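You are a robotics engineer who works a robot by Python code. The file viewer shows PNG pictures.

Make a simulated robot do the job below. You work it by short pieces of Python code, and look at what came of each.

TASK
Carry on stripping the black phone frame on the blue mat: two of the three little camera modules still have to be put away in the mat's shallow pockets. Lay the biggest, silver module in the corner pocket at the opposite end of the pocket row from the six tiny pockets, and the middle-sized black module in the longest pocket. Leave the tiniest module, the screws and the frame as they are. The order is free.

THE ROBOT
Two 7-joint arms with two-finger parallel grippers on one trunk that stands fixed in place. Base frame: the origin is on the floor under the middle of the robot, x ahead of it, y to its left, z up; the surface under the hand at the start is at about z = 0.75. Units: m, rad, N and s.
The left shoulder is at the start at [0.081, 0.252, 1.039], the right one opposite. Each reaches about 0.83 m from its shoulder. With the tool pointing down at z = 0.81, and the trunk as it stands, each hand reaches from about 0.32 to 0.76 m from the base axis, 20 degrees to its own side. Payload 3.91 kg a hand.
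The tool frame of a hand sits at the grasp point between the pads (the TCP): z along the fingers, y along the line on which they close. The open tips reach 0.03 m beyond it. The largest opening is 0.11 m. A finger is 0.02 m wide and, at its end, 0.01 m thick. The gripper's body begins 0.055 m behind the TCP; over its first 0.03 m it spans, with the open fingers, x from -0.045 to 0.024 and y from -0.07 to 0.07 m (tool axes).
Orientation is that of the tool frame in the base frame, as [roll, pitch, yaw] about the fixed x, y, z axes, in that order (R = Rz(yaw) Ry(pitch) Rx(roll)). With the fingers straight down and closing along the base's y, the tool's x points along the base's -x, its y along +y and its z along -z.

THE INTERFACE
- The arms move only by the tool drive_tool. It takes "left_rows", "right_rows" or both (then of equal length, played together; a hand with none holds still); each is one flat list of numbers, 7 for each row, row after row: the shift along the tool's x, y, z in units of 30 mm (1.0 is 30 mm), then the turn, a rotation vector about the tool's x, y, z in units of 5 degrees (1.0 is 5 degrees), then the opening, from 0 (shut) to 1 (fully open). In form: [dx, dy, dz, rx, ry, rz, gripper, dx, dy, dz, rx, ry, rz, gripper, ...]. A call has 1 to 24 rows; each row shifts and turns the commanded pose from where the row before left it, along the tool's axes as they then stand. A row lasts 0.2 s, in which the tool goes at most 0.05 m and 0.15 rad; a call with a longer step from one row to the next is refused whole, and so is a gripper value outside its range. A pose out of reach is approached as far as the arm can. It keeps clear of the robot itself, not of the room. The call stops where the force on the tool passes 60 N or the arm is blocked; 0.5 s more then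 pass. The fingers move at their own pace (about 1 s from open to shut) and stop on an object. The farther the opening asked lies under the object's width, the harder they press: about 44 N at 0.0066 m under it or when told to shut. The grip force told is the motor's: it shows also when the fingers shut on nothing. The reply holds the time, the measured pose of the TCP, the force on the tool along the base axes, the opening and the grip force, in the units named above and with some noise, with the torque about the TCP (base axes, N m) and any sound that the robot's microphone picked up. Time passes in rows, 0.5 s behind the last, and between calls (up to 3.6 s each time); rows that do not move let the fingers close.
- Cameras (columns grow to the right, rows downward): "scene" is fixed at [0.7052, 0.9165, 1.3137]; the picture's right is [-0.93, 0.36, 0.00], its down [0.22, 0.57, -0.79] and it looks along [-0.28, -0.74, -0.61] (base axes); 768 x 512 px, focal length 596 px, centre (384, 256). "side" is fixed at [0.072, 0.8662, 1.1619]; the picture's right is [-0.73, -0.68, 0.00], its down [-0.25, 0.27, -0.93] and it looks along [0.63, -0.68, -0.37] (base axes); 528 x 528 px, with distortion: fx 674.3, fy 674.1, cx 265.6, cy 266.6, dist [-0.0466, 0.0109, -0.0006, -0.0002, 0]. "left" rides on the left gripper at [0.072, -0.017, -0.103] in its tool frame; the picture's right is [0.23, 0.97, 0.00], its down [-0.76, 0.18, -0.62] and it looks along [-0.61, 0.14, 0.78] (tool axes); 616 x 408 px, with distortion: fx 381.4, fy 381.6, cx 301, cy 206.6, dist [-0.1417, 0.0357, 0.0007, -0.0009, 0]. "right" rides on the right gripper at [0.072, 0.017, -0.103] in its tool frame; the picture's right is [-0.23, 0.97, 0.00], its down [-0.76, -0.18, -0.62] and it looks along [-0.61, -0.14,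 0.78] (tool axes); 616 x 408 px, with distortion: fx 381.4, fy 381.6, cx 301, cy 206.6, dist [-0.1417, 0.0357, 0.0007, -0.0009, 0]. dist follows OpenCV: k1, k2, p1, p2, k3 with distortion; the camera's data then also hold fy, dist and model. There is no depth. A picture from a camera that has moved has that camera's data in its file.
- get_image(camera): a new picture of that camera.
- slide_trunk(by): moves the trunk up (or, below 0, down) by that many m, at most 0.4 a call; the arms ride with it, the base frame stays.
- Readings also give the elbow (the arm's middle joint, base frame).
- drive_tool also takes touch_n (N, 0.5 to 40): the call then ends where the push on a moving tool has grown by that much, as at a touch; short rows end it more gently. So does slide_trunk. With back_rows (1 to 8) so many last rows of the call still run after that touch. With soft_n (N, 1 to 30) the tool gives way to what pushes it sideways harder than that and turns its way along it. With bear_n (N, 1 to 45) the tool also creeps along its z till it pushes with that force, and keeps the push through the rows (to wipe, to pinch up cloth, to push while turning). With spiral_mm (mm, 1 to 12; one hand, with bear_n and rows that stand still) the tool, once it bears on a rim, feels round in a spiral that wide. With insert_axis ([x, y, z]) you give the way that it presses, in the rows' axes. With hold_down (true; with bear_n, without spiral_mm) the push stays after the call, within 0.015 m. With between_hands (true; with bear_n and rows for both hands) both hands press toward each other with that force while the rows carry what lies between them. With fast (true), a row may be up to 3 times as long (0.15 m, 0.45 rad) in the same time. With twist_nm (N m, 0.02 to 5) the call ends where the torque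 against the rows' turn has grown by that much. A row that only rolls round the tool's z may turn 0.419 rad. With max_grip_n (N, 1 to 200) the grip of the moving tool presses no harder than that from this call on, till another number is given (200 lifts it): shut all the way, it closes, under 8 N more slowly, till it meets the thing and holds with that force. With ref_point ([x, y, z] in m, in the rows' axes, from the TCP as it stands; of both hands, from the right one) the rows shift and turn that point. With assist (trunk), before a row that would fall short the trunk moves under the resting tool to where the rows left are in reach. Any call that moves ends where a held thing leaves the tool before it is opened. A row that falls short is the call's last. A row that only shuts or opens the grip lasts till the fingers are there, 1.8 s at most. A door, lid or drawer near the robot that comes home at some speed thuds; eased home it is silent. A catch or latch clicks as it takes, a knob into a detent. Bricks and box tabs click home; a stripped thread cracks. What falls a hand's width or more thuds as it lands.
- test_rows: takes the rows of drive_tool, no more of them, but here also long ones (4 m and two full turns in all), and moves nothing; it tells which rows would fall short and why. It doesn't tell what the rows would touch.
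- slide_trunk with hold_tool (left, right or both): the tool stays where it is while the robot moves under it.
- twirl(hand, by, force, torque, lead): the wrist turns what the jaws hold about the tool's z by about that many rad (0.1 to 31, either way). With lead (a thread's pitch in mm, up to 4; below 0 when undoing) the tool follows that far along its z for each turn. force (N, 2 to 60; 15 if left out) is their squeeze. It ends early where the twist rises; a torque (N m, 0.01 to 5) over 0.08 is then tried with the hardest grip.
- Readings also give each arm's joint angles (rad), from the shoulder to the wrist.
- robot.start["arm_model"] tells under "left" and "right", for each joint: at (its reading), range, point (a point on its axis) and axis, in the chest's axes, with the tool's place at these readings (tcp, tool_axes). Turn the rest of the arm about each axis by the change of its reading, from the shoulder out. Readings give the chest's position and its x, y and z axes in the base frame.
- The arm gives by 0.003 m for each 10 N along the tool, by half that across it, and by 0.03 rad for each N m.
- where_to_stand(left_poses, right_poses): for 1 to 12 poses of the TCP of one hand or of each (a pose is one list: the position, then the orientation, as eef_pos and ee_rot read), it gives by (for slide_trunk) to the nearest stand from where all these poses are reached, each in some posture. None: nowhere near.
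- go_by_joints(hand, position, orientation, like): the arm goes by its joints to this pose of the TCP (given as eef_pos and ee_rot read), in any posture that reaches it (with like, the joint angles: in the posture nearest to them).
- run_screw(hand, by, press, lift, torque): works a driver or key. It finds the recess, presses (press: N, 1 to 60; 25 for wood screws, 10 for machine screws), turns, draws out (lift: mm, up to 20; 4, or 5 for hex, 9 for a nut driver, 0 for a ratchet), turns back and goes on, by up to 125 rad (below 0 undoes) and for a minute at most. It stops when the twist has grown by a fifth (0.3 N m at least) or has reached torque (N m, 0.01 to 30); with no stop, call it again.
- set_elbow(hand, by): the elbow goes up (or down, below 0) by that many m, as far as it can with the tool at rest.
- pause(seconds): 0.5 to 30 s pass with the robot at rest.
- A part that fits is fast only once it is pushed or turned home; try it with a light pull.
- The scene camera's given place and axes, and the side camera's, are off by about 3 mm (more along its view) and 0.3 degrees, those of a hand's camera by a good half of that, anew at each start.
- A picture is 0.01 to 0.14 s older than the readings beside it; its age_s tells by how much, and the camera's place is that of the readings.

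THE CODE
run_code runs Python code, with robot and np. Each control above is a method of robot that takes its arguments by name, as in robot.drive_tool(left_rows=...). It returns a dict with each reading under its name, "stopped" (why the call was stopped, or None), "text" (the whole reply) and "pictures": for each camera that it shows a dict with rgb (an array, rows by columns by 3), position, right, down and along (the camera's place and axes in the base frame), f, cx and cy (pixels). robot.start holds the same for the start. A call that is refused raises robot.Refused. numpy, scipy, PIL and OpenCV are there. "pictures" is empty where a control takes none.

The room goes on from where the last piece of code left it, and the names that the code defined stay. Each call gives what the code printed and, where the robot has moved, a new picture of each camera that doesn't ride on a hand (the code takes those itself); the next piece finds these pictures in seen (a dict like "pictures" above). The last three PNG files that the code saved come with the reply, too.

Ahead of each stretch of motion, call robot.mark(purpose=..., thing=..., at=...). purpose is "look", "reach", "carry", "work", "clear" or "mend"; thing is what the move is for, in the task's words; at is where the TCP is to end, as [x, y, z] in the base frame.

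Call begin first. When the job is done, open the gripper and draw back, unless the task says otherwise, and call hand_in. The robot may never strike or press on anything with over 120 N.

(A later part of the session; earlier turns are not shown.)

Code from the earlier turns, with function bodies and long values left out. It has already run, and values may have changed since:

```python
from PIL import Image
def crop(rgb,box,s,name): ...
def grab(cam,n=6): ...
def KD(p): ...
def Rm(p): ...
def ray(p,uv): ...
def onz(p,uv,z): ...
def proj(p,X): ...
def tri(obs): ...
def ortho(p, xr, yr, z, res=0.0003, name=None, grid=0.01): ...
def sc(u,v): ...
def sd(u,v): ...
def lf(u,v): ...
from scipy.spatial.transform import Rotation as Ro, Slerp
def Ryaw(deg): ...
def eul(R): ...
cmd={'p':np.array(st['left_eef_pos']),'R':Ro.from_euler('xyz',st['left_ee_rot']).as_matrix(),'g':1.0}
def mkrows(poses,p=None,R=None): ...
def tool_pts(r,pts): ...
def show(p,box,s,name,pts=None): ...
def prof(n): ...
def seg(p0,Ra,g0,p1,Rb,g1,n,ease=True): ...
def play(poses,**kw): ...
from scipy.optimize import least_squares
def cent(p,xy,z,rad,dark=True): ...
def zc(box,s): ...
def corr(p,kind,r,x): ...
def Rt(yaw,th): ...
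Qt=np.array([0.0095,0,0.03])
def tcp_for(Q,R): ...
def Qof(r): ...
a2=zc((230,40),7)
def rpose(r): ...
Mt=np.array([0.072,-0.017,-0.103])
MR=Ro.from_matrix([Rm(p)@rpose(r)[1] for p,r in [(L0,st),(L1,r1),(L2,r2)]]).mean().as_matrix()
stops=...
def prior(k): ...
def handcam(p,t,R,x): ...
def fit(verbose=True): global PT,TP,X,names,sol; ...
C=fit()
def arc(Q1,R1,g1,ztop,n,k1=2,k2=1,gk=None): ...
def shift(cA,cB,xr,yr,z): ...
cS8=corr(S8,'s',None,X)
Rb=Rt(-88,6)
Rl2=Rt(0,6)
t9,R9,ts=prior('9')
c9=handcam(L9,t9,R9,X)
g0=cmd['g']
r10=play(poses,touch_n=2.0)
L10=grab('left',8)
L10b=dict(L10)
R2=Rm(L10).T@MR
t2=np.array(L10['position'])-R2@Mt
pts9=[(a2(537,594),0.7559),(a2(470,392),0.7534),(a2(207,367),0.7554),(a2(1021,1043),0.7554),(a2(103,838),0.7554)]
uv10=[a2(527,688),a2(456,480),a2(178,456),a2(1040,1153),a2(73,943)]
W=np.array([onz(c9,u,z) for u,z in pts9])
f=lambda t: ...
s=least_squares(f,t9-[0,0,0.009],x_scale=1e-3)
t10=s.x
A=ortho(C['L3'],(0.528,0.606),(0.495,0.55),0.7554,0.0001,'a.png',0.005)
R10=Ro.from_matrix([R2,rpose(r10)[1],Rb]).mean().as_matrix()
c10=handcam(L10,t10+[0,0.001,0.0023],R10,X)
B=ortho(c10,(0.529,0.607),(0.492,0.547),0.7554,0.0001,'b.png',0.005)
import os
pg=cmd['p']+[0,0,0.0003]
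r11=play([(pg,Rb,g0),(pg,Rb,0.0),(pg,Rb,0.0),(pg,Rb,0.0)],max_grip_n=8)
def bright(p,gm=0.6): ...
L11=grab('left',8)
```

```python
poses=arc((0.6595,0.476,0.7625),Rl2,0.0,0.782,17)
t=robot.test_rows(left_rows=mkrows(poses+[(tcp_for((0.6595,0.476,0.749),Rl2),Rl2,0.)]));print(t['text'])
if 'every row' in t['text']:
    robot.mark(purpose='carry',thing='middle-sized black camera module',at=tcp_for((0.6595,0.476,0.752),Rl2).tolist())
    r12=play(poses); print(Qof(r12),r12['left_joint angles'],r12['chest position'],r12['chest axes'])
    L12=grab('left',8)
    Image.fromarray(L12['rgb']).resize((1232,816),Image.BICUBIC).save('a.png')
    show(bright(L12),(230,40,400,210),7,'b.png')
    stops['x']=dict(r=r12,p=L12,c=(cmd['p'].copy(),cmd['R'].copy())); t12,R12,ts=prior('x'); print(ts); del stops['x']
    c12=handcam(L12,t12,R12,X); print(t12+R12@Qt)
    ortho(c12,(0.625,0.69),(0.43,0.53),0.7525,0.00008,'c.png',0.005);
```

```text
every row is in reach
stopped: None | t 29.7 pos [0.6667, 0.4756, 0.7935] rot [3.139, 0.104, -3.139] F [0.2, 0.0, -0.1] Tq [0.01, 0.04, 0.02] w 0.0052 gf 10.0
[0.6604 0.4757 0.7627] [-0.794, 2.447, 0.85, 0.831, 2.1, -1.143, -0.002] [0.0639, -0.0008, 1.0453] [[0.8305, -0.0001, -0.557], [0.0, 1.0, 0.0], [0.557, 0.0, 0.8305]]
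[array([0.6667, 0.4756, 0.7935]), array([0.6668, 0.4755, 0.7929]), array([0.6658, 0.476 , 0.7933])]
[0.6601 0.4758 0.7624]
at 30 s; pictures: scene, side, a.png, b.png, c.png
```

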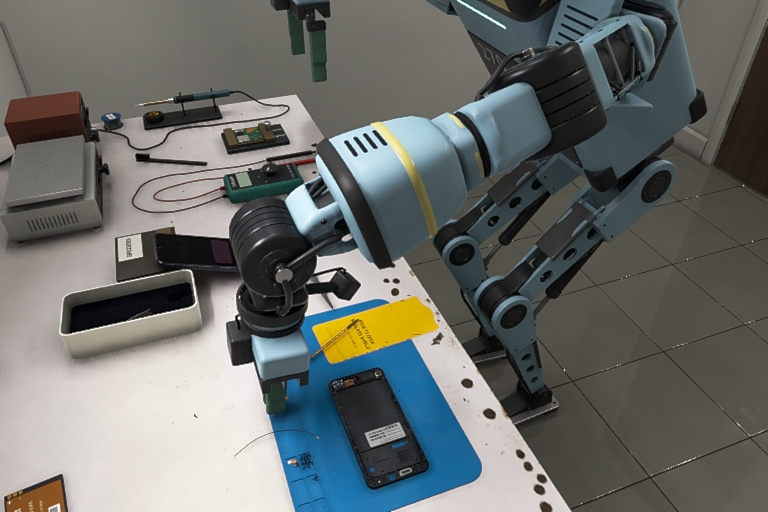

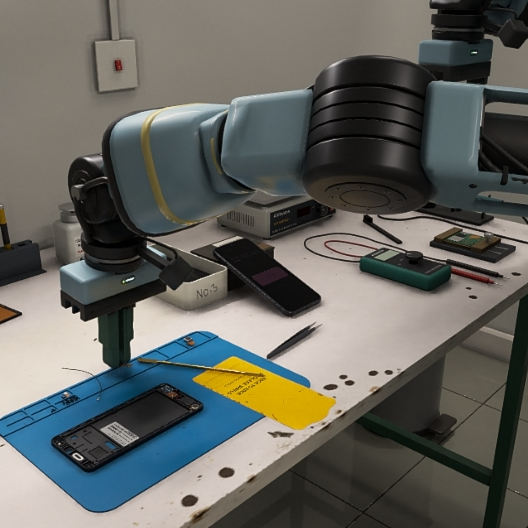

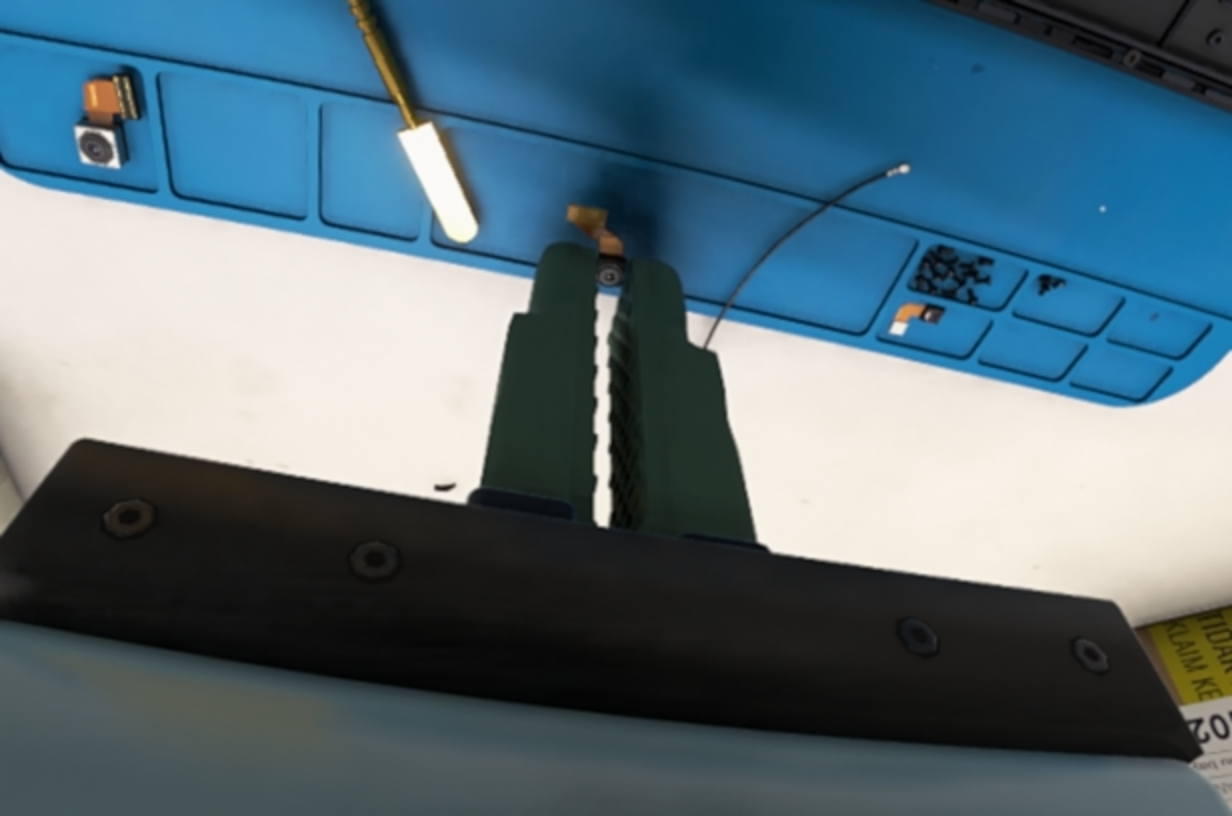

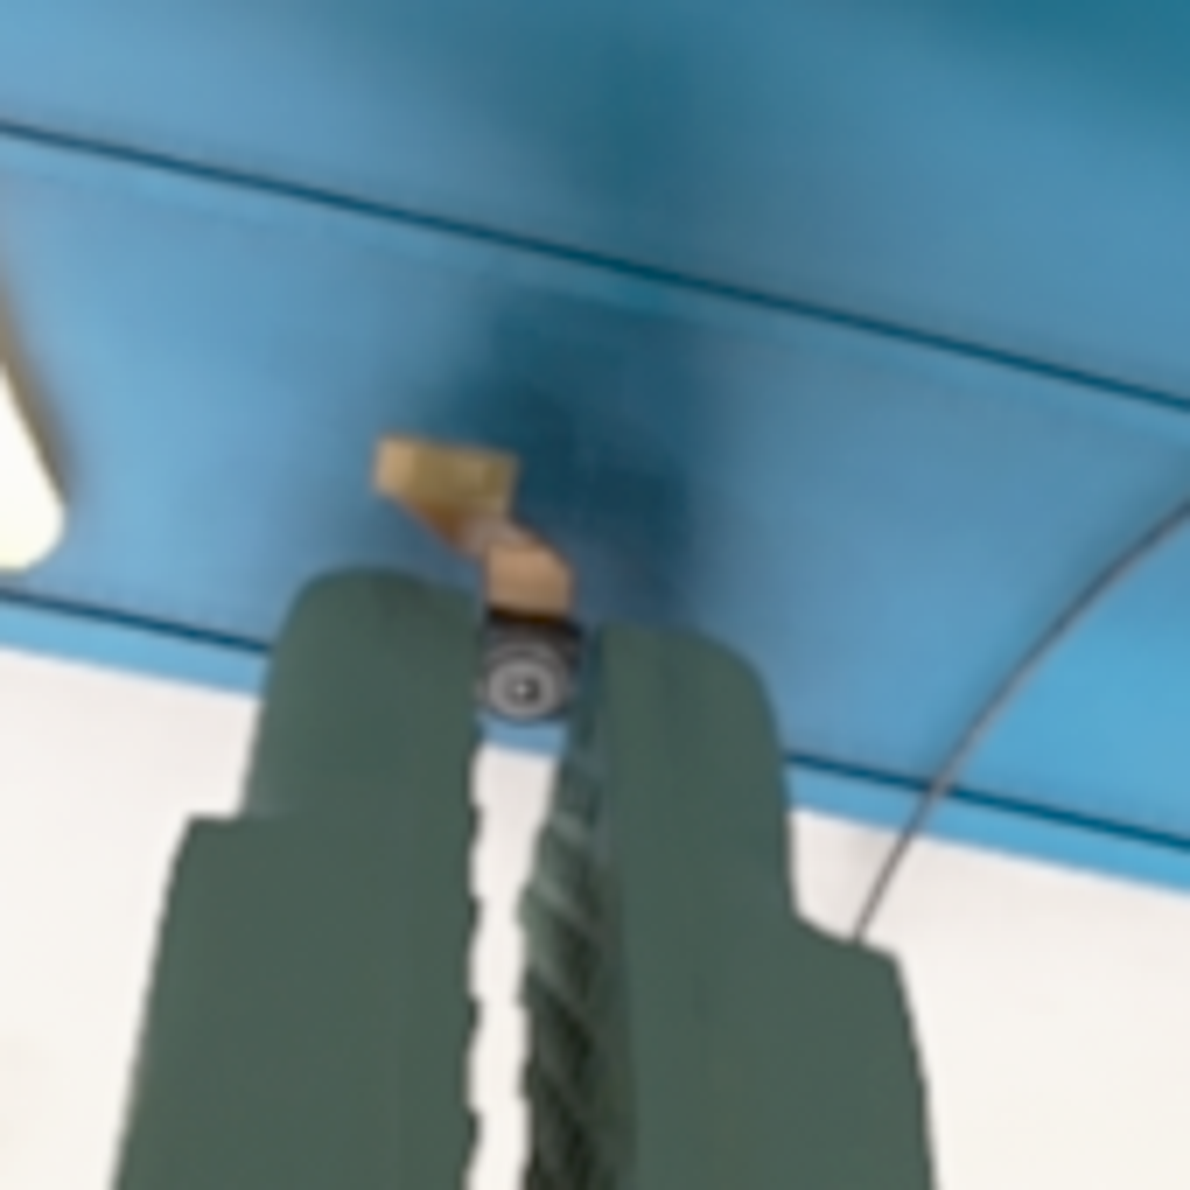

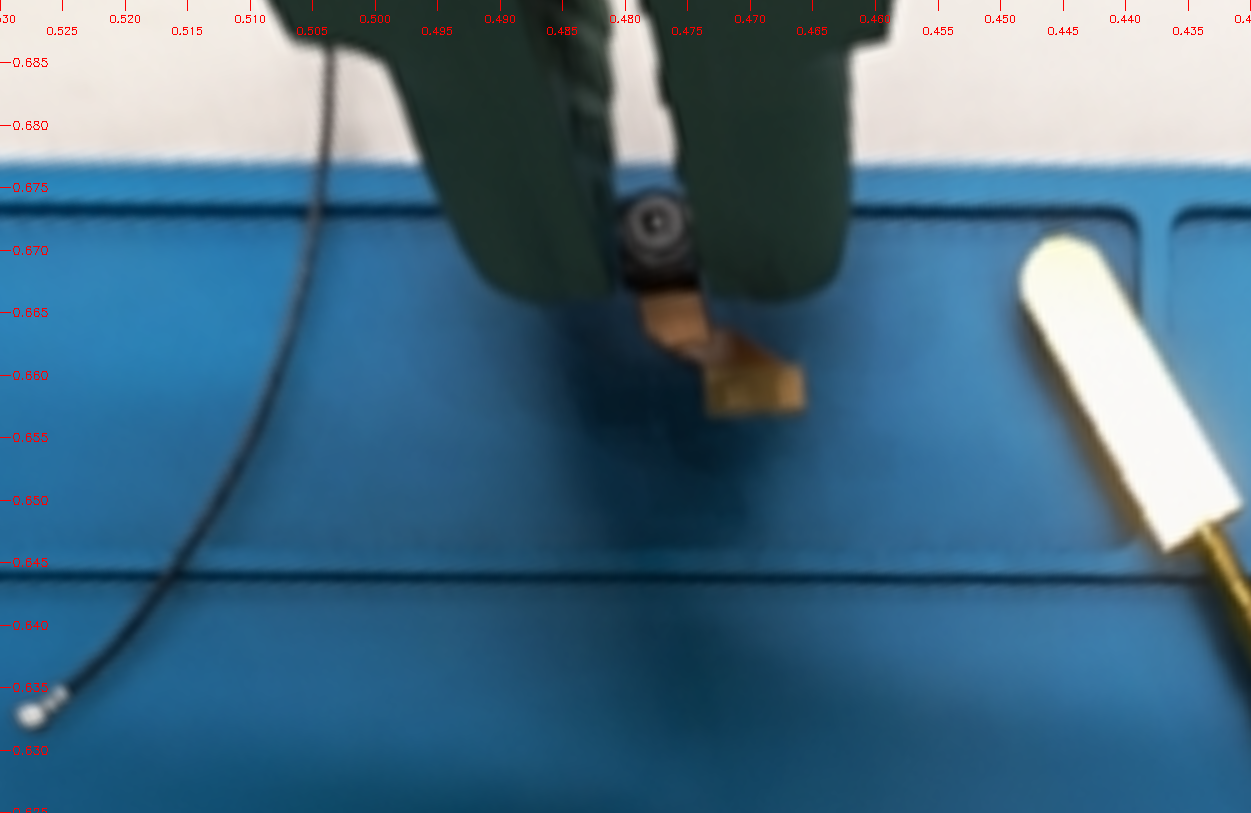

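```python
p0=cmd['p'].copy(); p1=p0-[0,0,0.0085]; pe=p1-[0,0,0.0052]
poses=seg(p0,Rl2,0,p1,Rl2,0,3,False)+seg(p1,Rl2,0,pe,Rl2,0,13,False)+[(pe+[0,0,0.0004],Rl2,0.)]
r13=play(poses,touch_n=2.0,back_rows=1); print(Qof(r13),r13['left_joint angles'],r13['chest position'])
L13=grab('left',8)
show(bright(L13),(230,40,400,210),7,'a.png')
R2=Rm(L13).T@MR; t2=np.array(L13['position'])-R2@Mt; print(t2,t2+R2@Qt)
```

```text
stopped: None | t 33.0 pos [0.6667, 0.4756, 0.7829] rot [3.139, 0.104, -3.139] F [0.6, 0.2, 0.1] Tq [-0.01, -0.04, -0.01] w 0.0053 gf 10.4
[0.6604 0.4757 0.7521] [-0.817, 2.452, 0.853, 0.817, 2.103, -1.129, -0.009] [0.0639, -0.0008, 1.0453]
[0.6674 0.4763 0.7842] [0.6611 0.4764 0.7534]
at 33 s; pictures: scene, side, a.png
```

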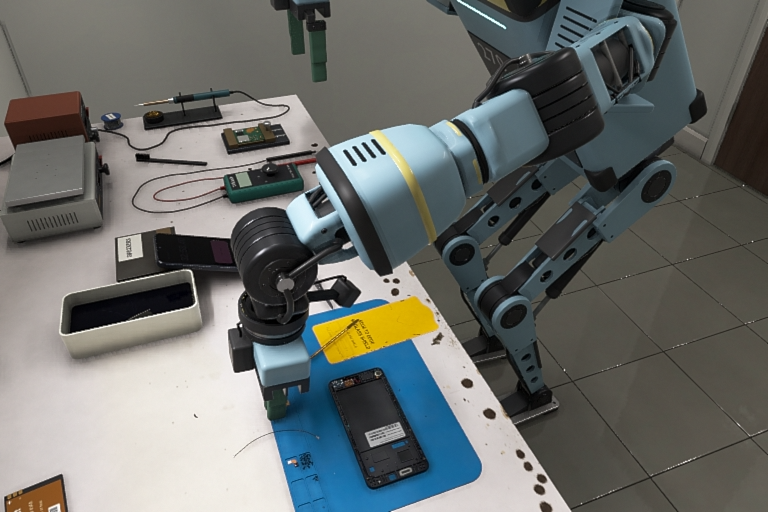

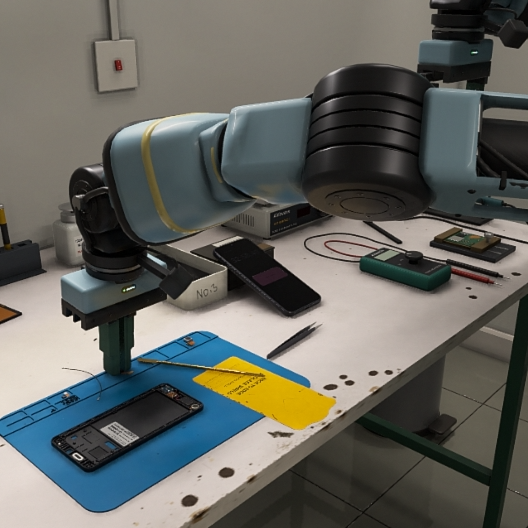

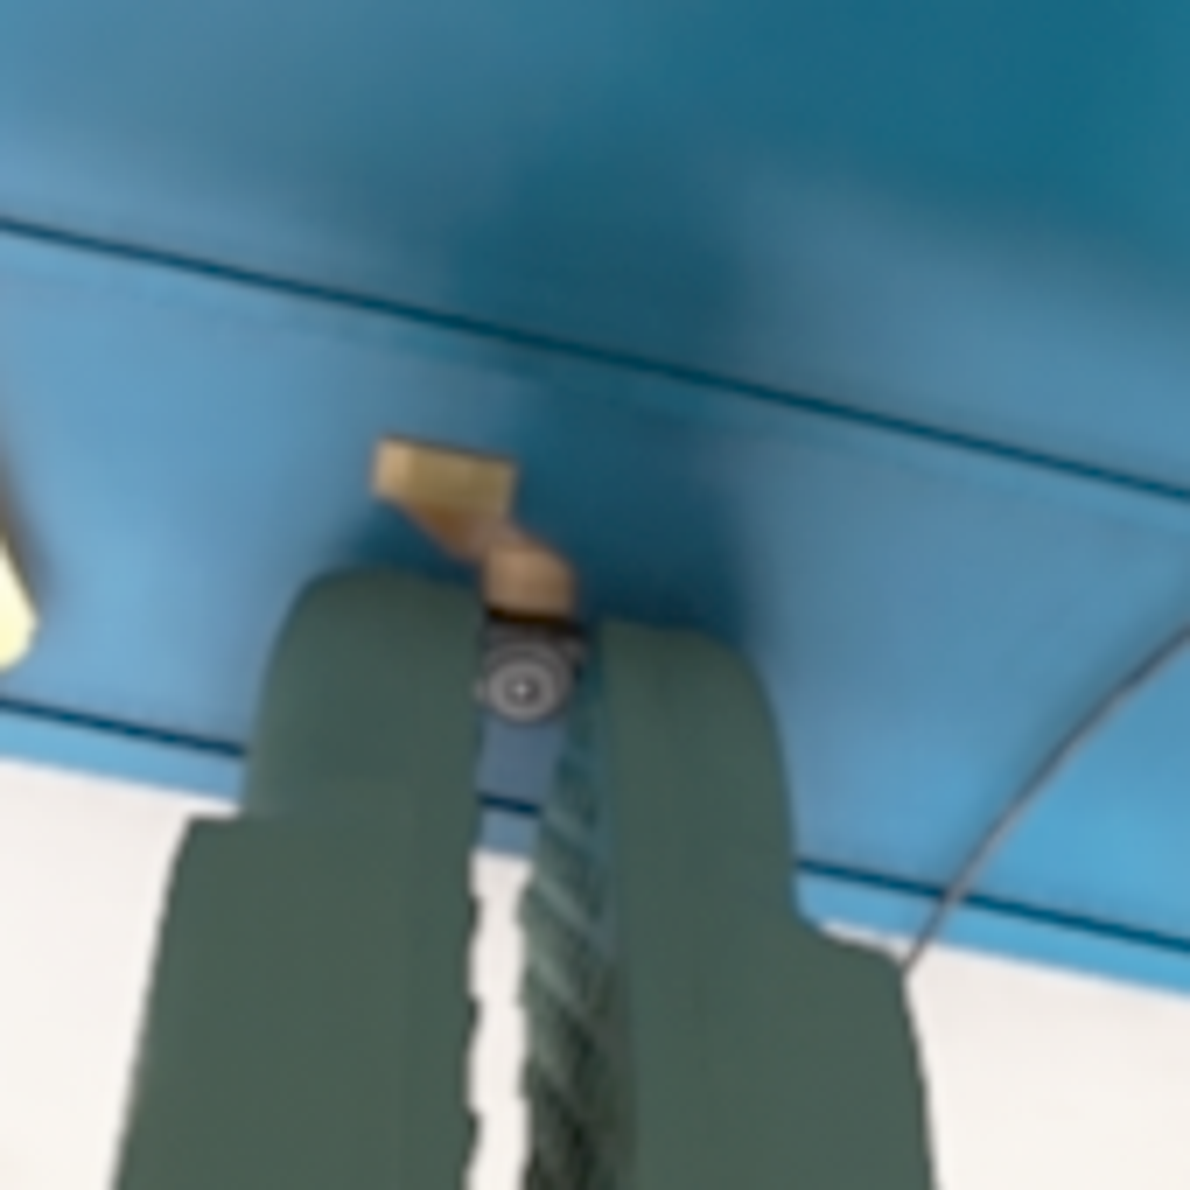

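```python
print(r13['text'][-400:])
if 'touch' in r13['text'] or 'force on the tool' in r13['text']:
    cmd['p']=np.array([0.6668,0.4760,0.7833]); p0=cmd['p'].copy(); go=0.0105/0.11
    robot.mark(purpose='clear',thing='middle-sized black camera module',at=(p0+[0,0,0.025]).tolist())
    r14=play([(p0,Rl2,go),(p0,Rl2,go),(p0+[0,0,0.002],Rl2,go),(p0+[0,0,0.007],Rl2,go),(p0+[0,0,0.015],Rl2,go),(p0+[0,0,0.025],Rl2,go)])
    L14=grab('left',8)
    Image.fromarray(L14['rgb']).resize((1232,816),Image.BICUBIC).save('a.png')
    c14=handcam(L14,cmd['p'],cmd['R'],X)
    ortho(c14,(0.625,0.69),(0.43,0.53),0.7525,0.00008,'b.png',0.005);
```

```text
ht_grasp_force: 0.1
right_joint angles: [2.361, 0.026, -1.314, 1.342, -1.428, 1.868, -1.778]
right_elbow: [0.4084, -0.2335, 1.1051]
left joints allow a turn about the tool's z of: [2.967, -3.142]
a touch in row 12; it went on from row 17
trunk travel left (down, up): [-0.295, 0.219]
chest position: [0.0639, -0.0008, 1.0453]
chest axes: [[0.8305, 0.0, -0.557], [0.0, 1.0, 0.0], [0.557, 0.0, 0.8305]]
stopped: None | t 34.8 pos [0.6665, 0.4749, 0.809] rot [3.139, 0.104, -3.139] F [0.0, 0.4, 0.3] Tq [0.01, 0.01, 0.01] w 0.0106 gf 0.0
at 35 s; pictures: scene, side, a.png, b.png
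```

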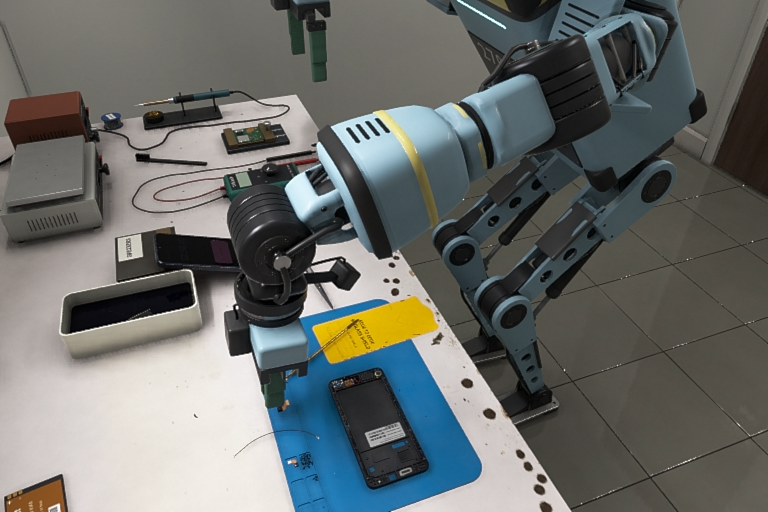

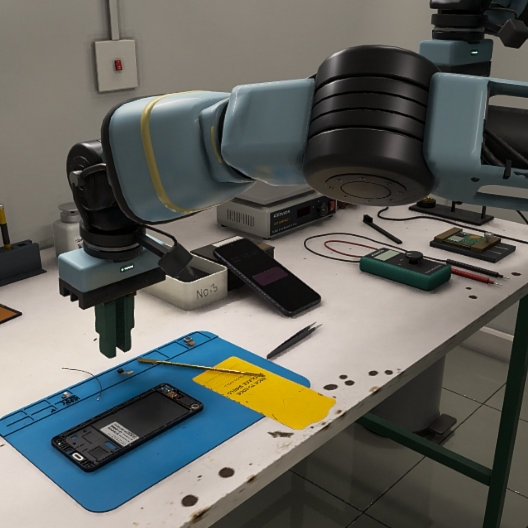

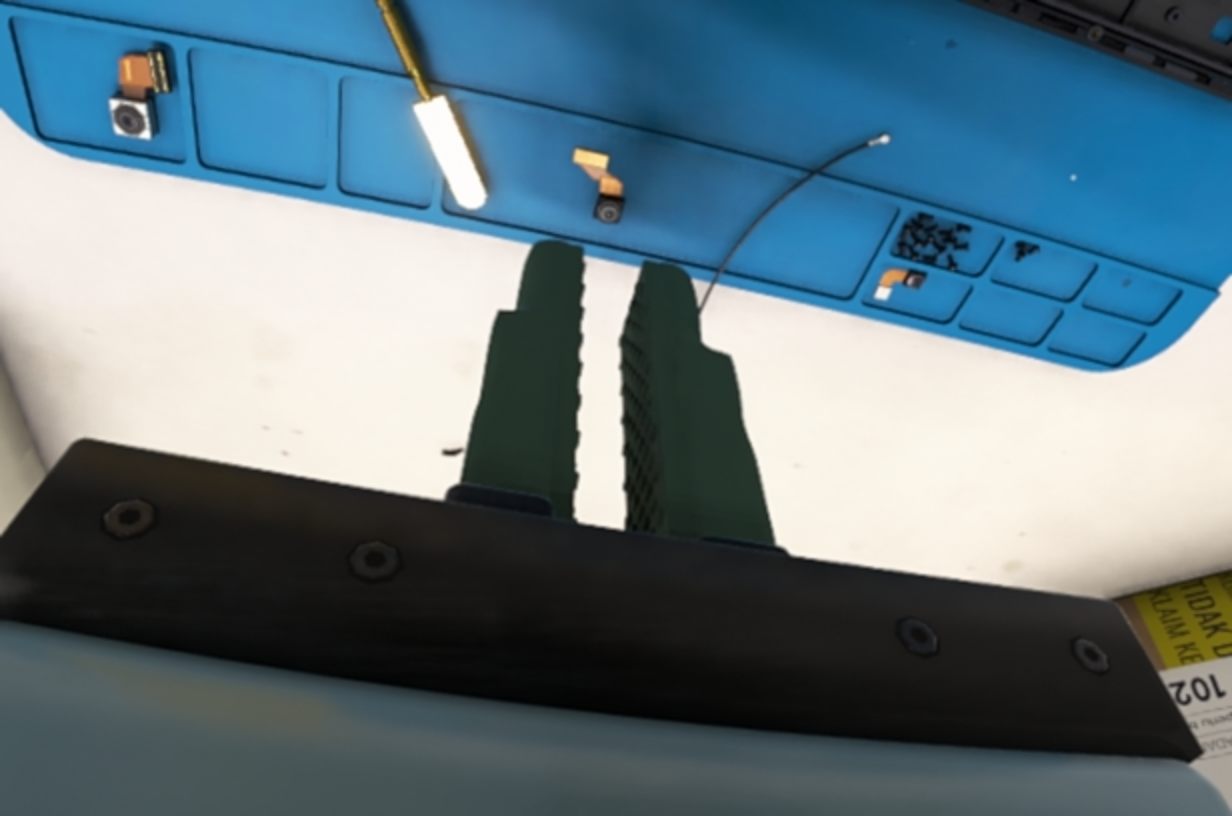

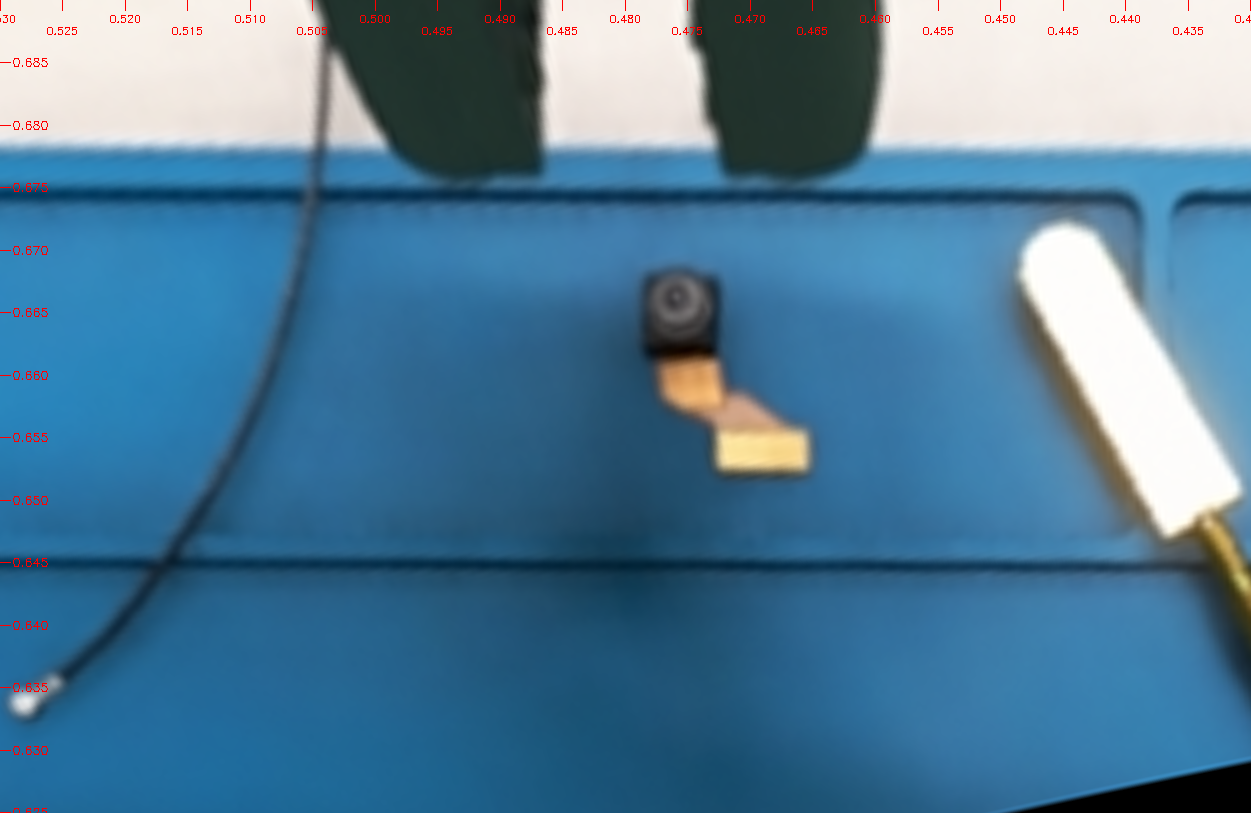

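```python
end=[0.53,0.475,0.95]
robot.mark(purpose='clear',thing='blue mat',at=end)
r15=play(seg(cmd['p'],cmd['R'],cmd['g'],end,Ryaw(0),1.0,9))
SE=grab('scene');DE=grab('side')
A=ortho(C['S0'],(0.42,0.76),(0.30,0.65),0.753,0.0005,None,0);B=ortho(corr(SE,'s',None,X),(0.42,0.76),(0.30,0.65),0.753,0.0005,None,0)
Image.fromarray(np.hstack([A,B])).save('a.png')
crop(DE['rgb'],(0,320,340,528),4,'b.png')
```

```text
stopped: None | t 37.1 pos [0.5296, 0.4758, 0.9497] rot [3.141, 0.002, 3.142] F [0.5, 0.0, -0.5] Tq [0.02, 0.0, 0.0] w 0.11 gf 0.0
at 37 s; pictures: scene, side, a.png, b.png
```

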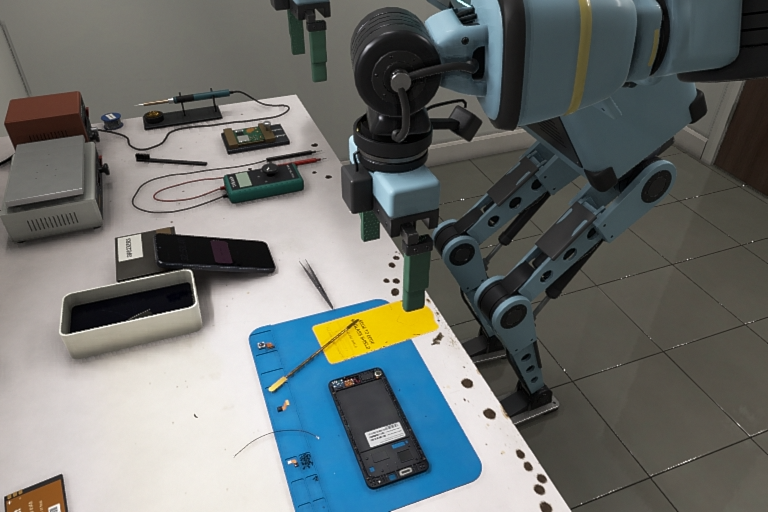

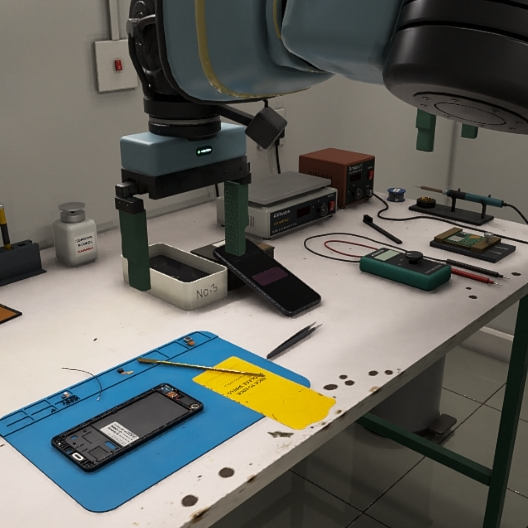

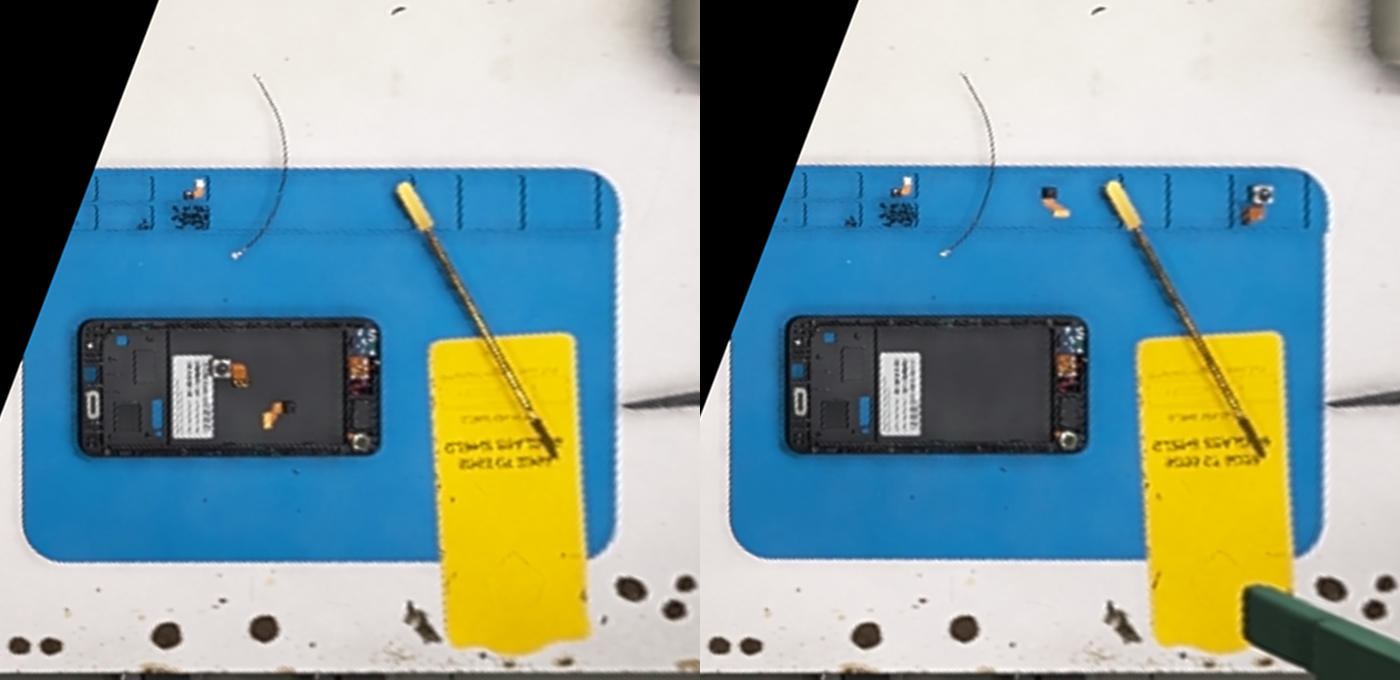

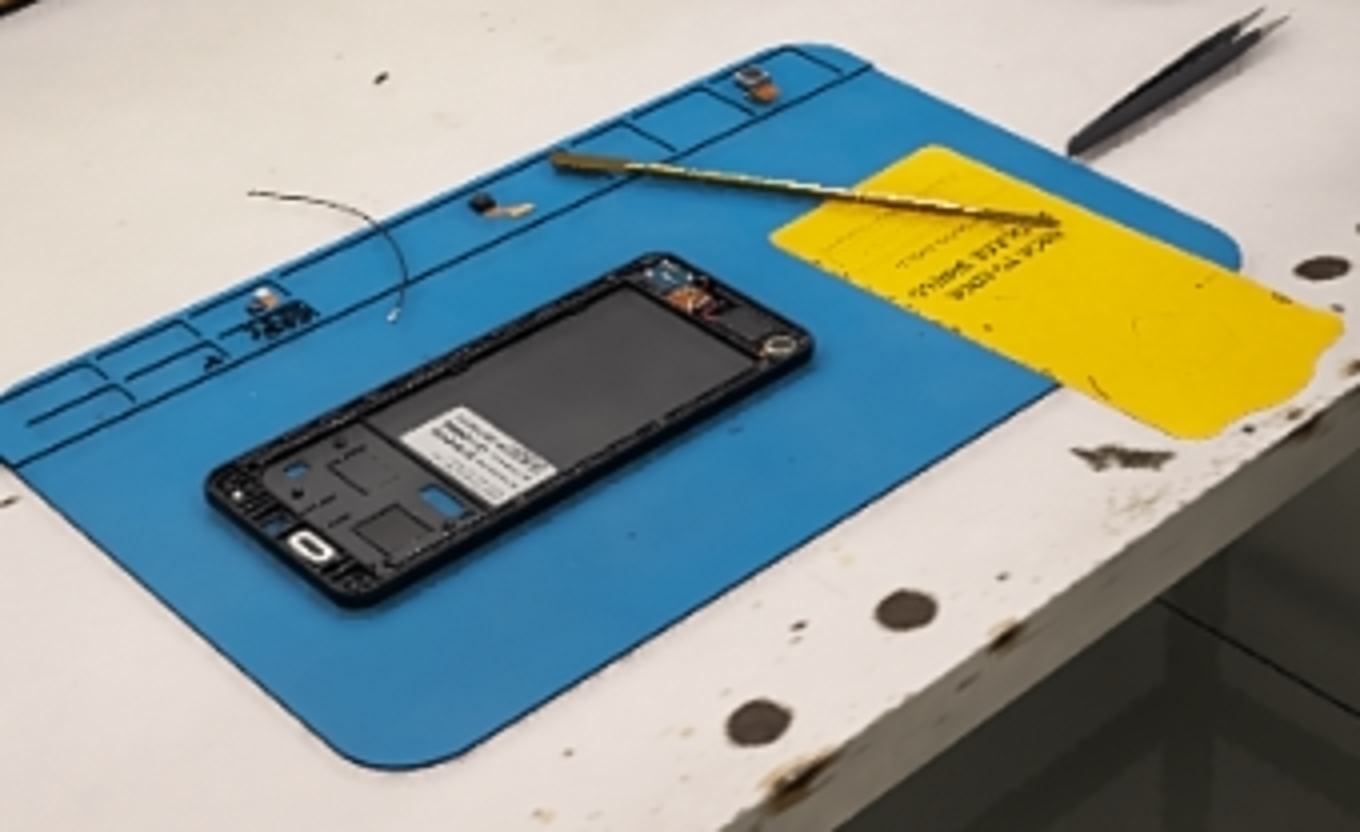

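Request:
hand_in()

```text
Handed in.
```

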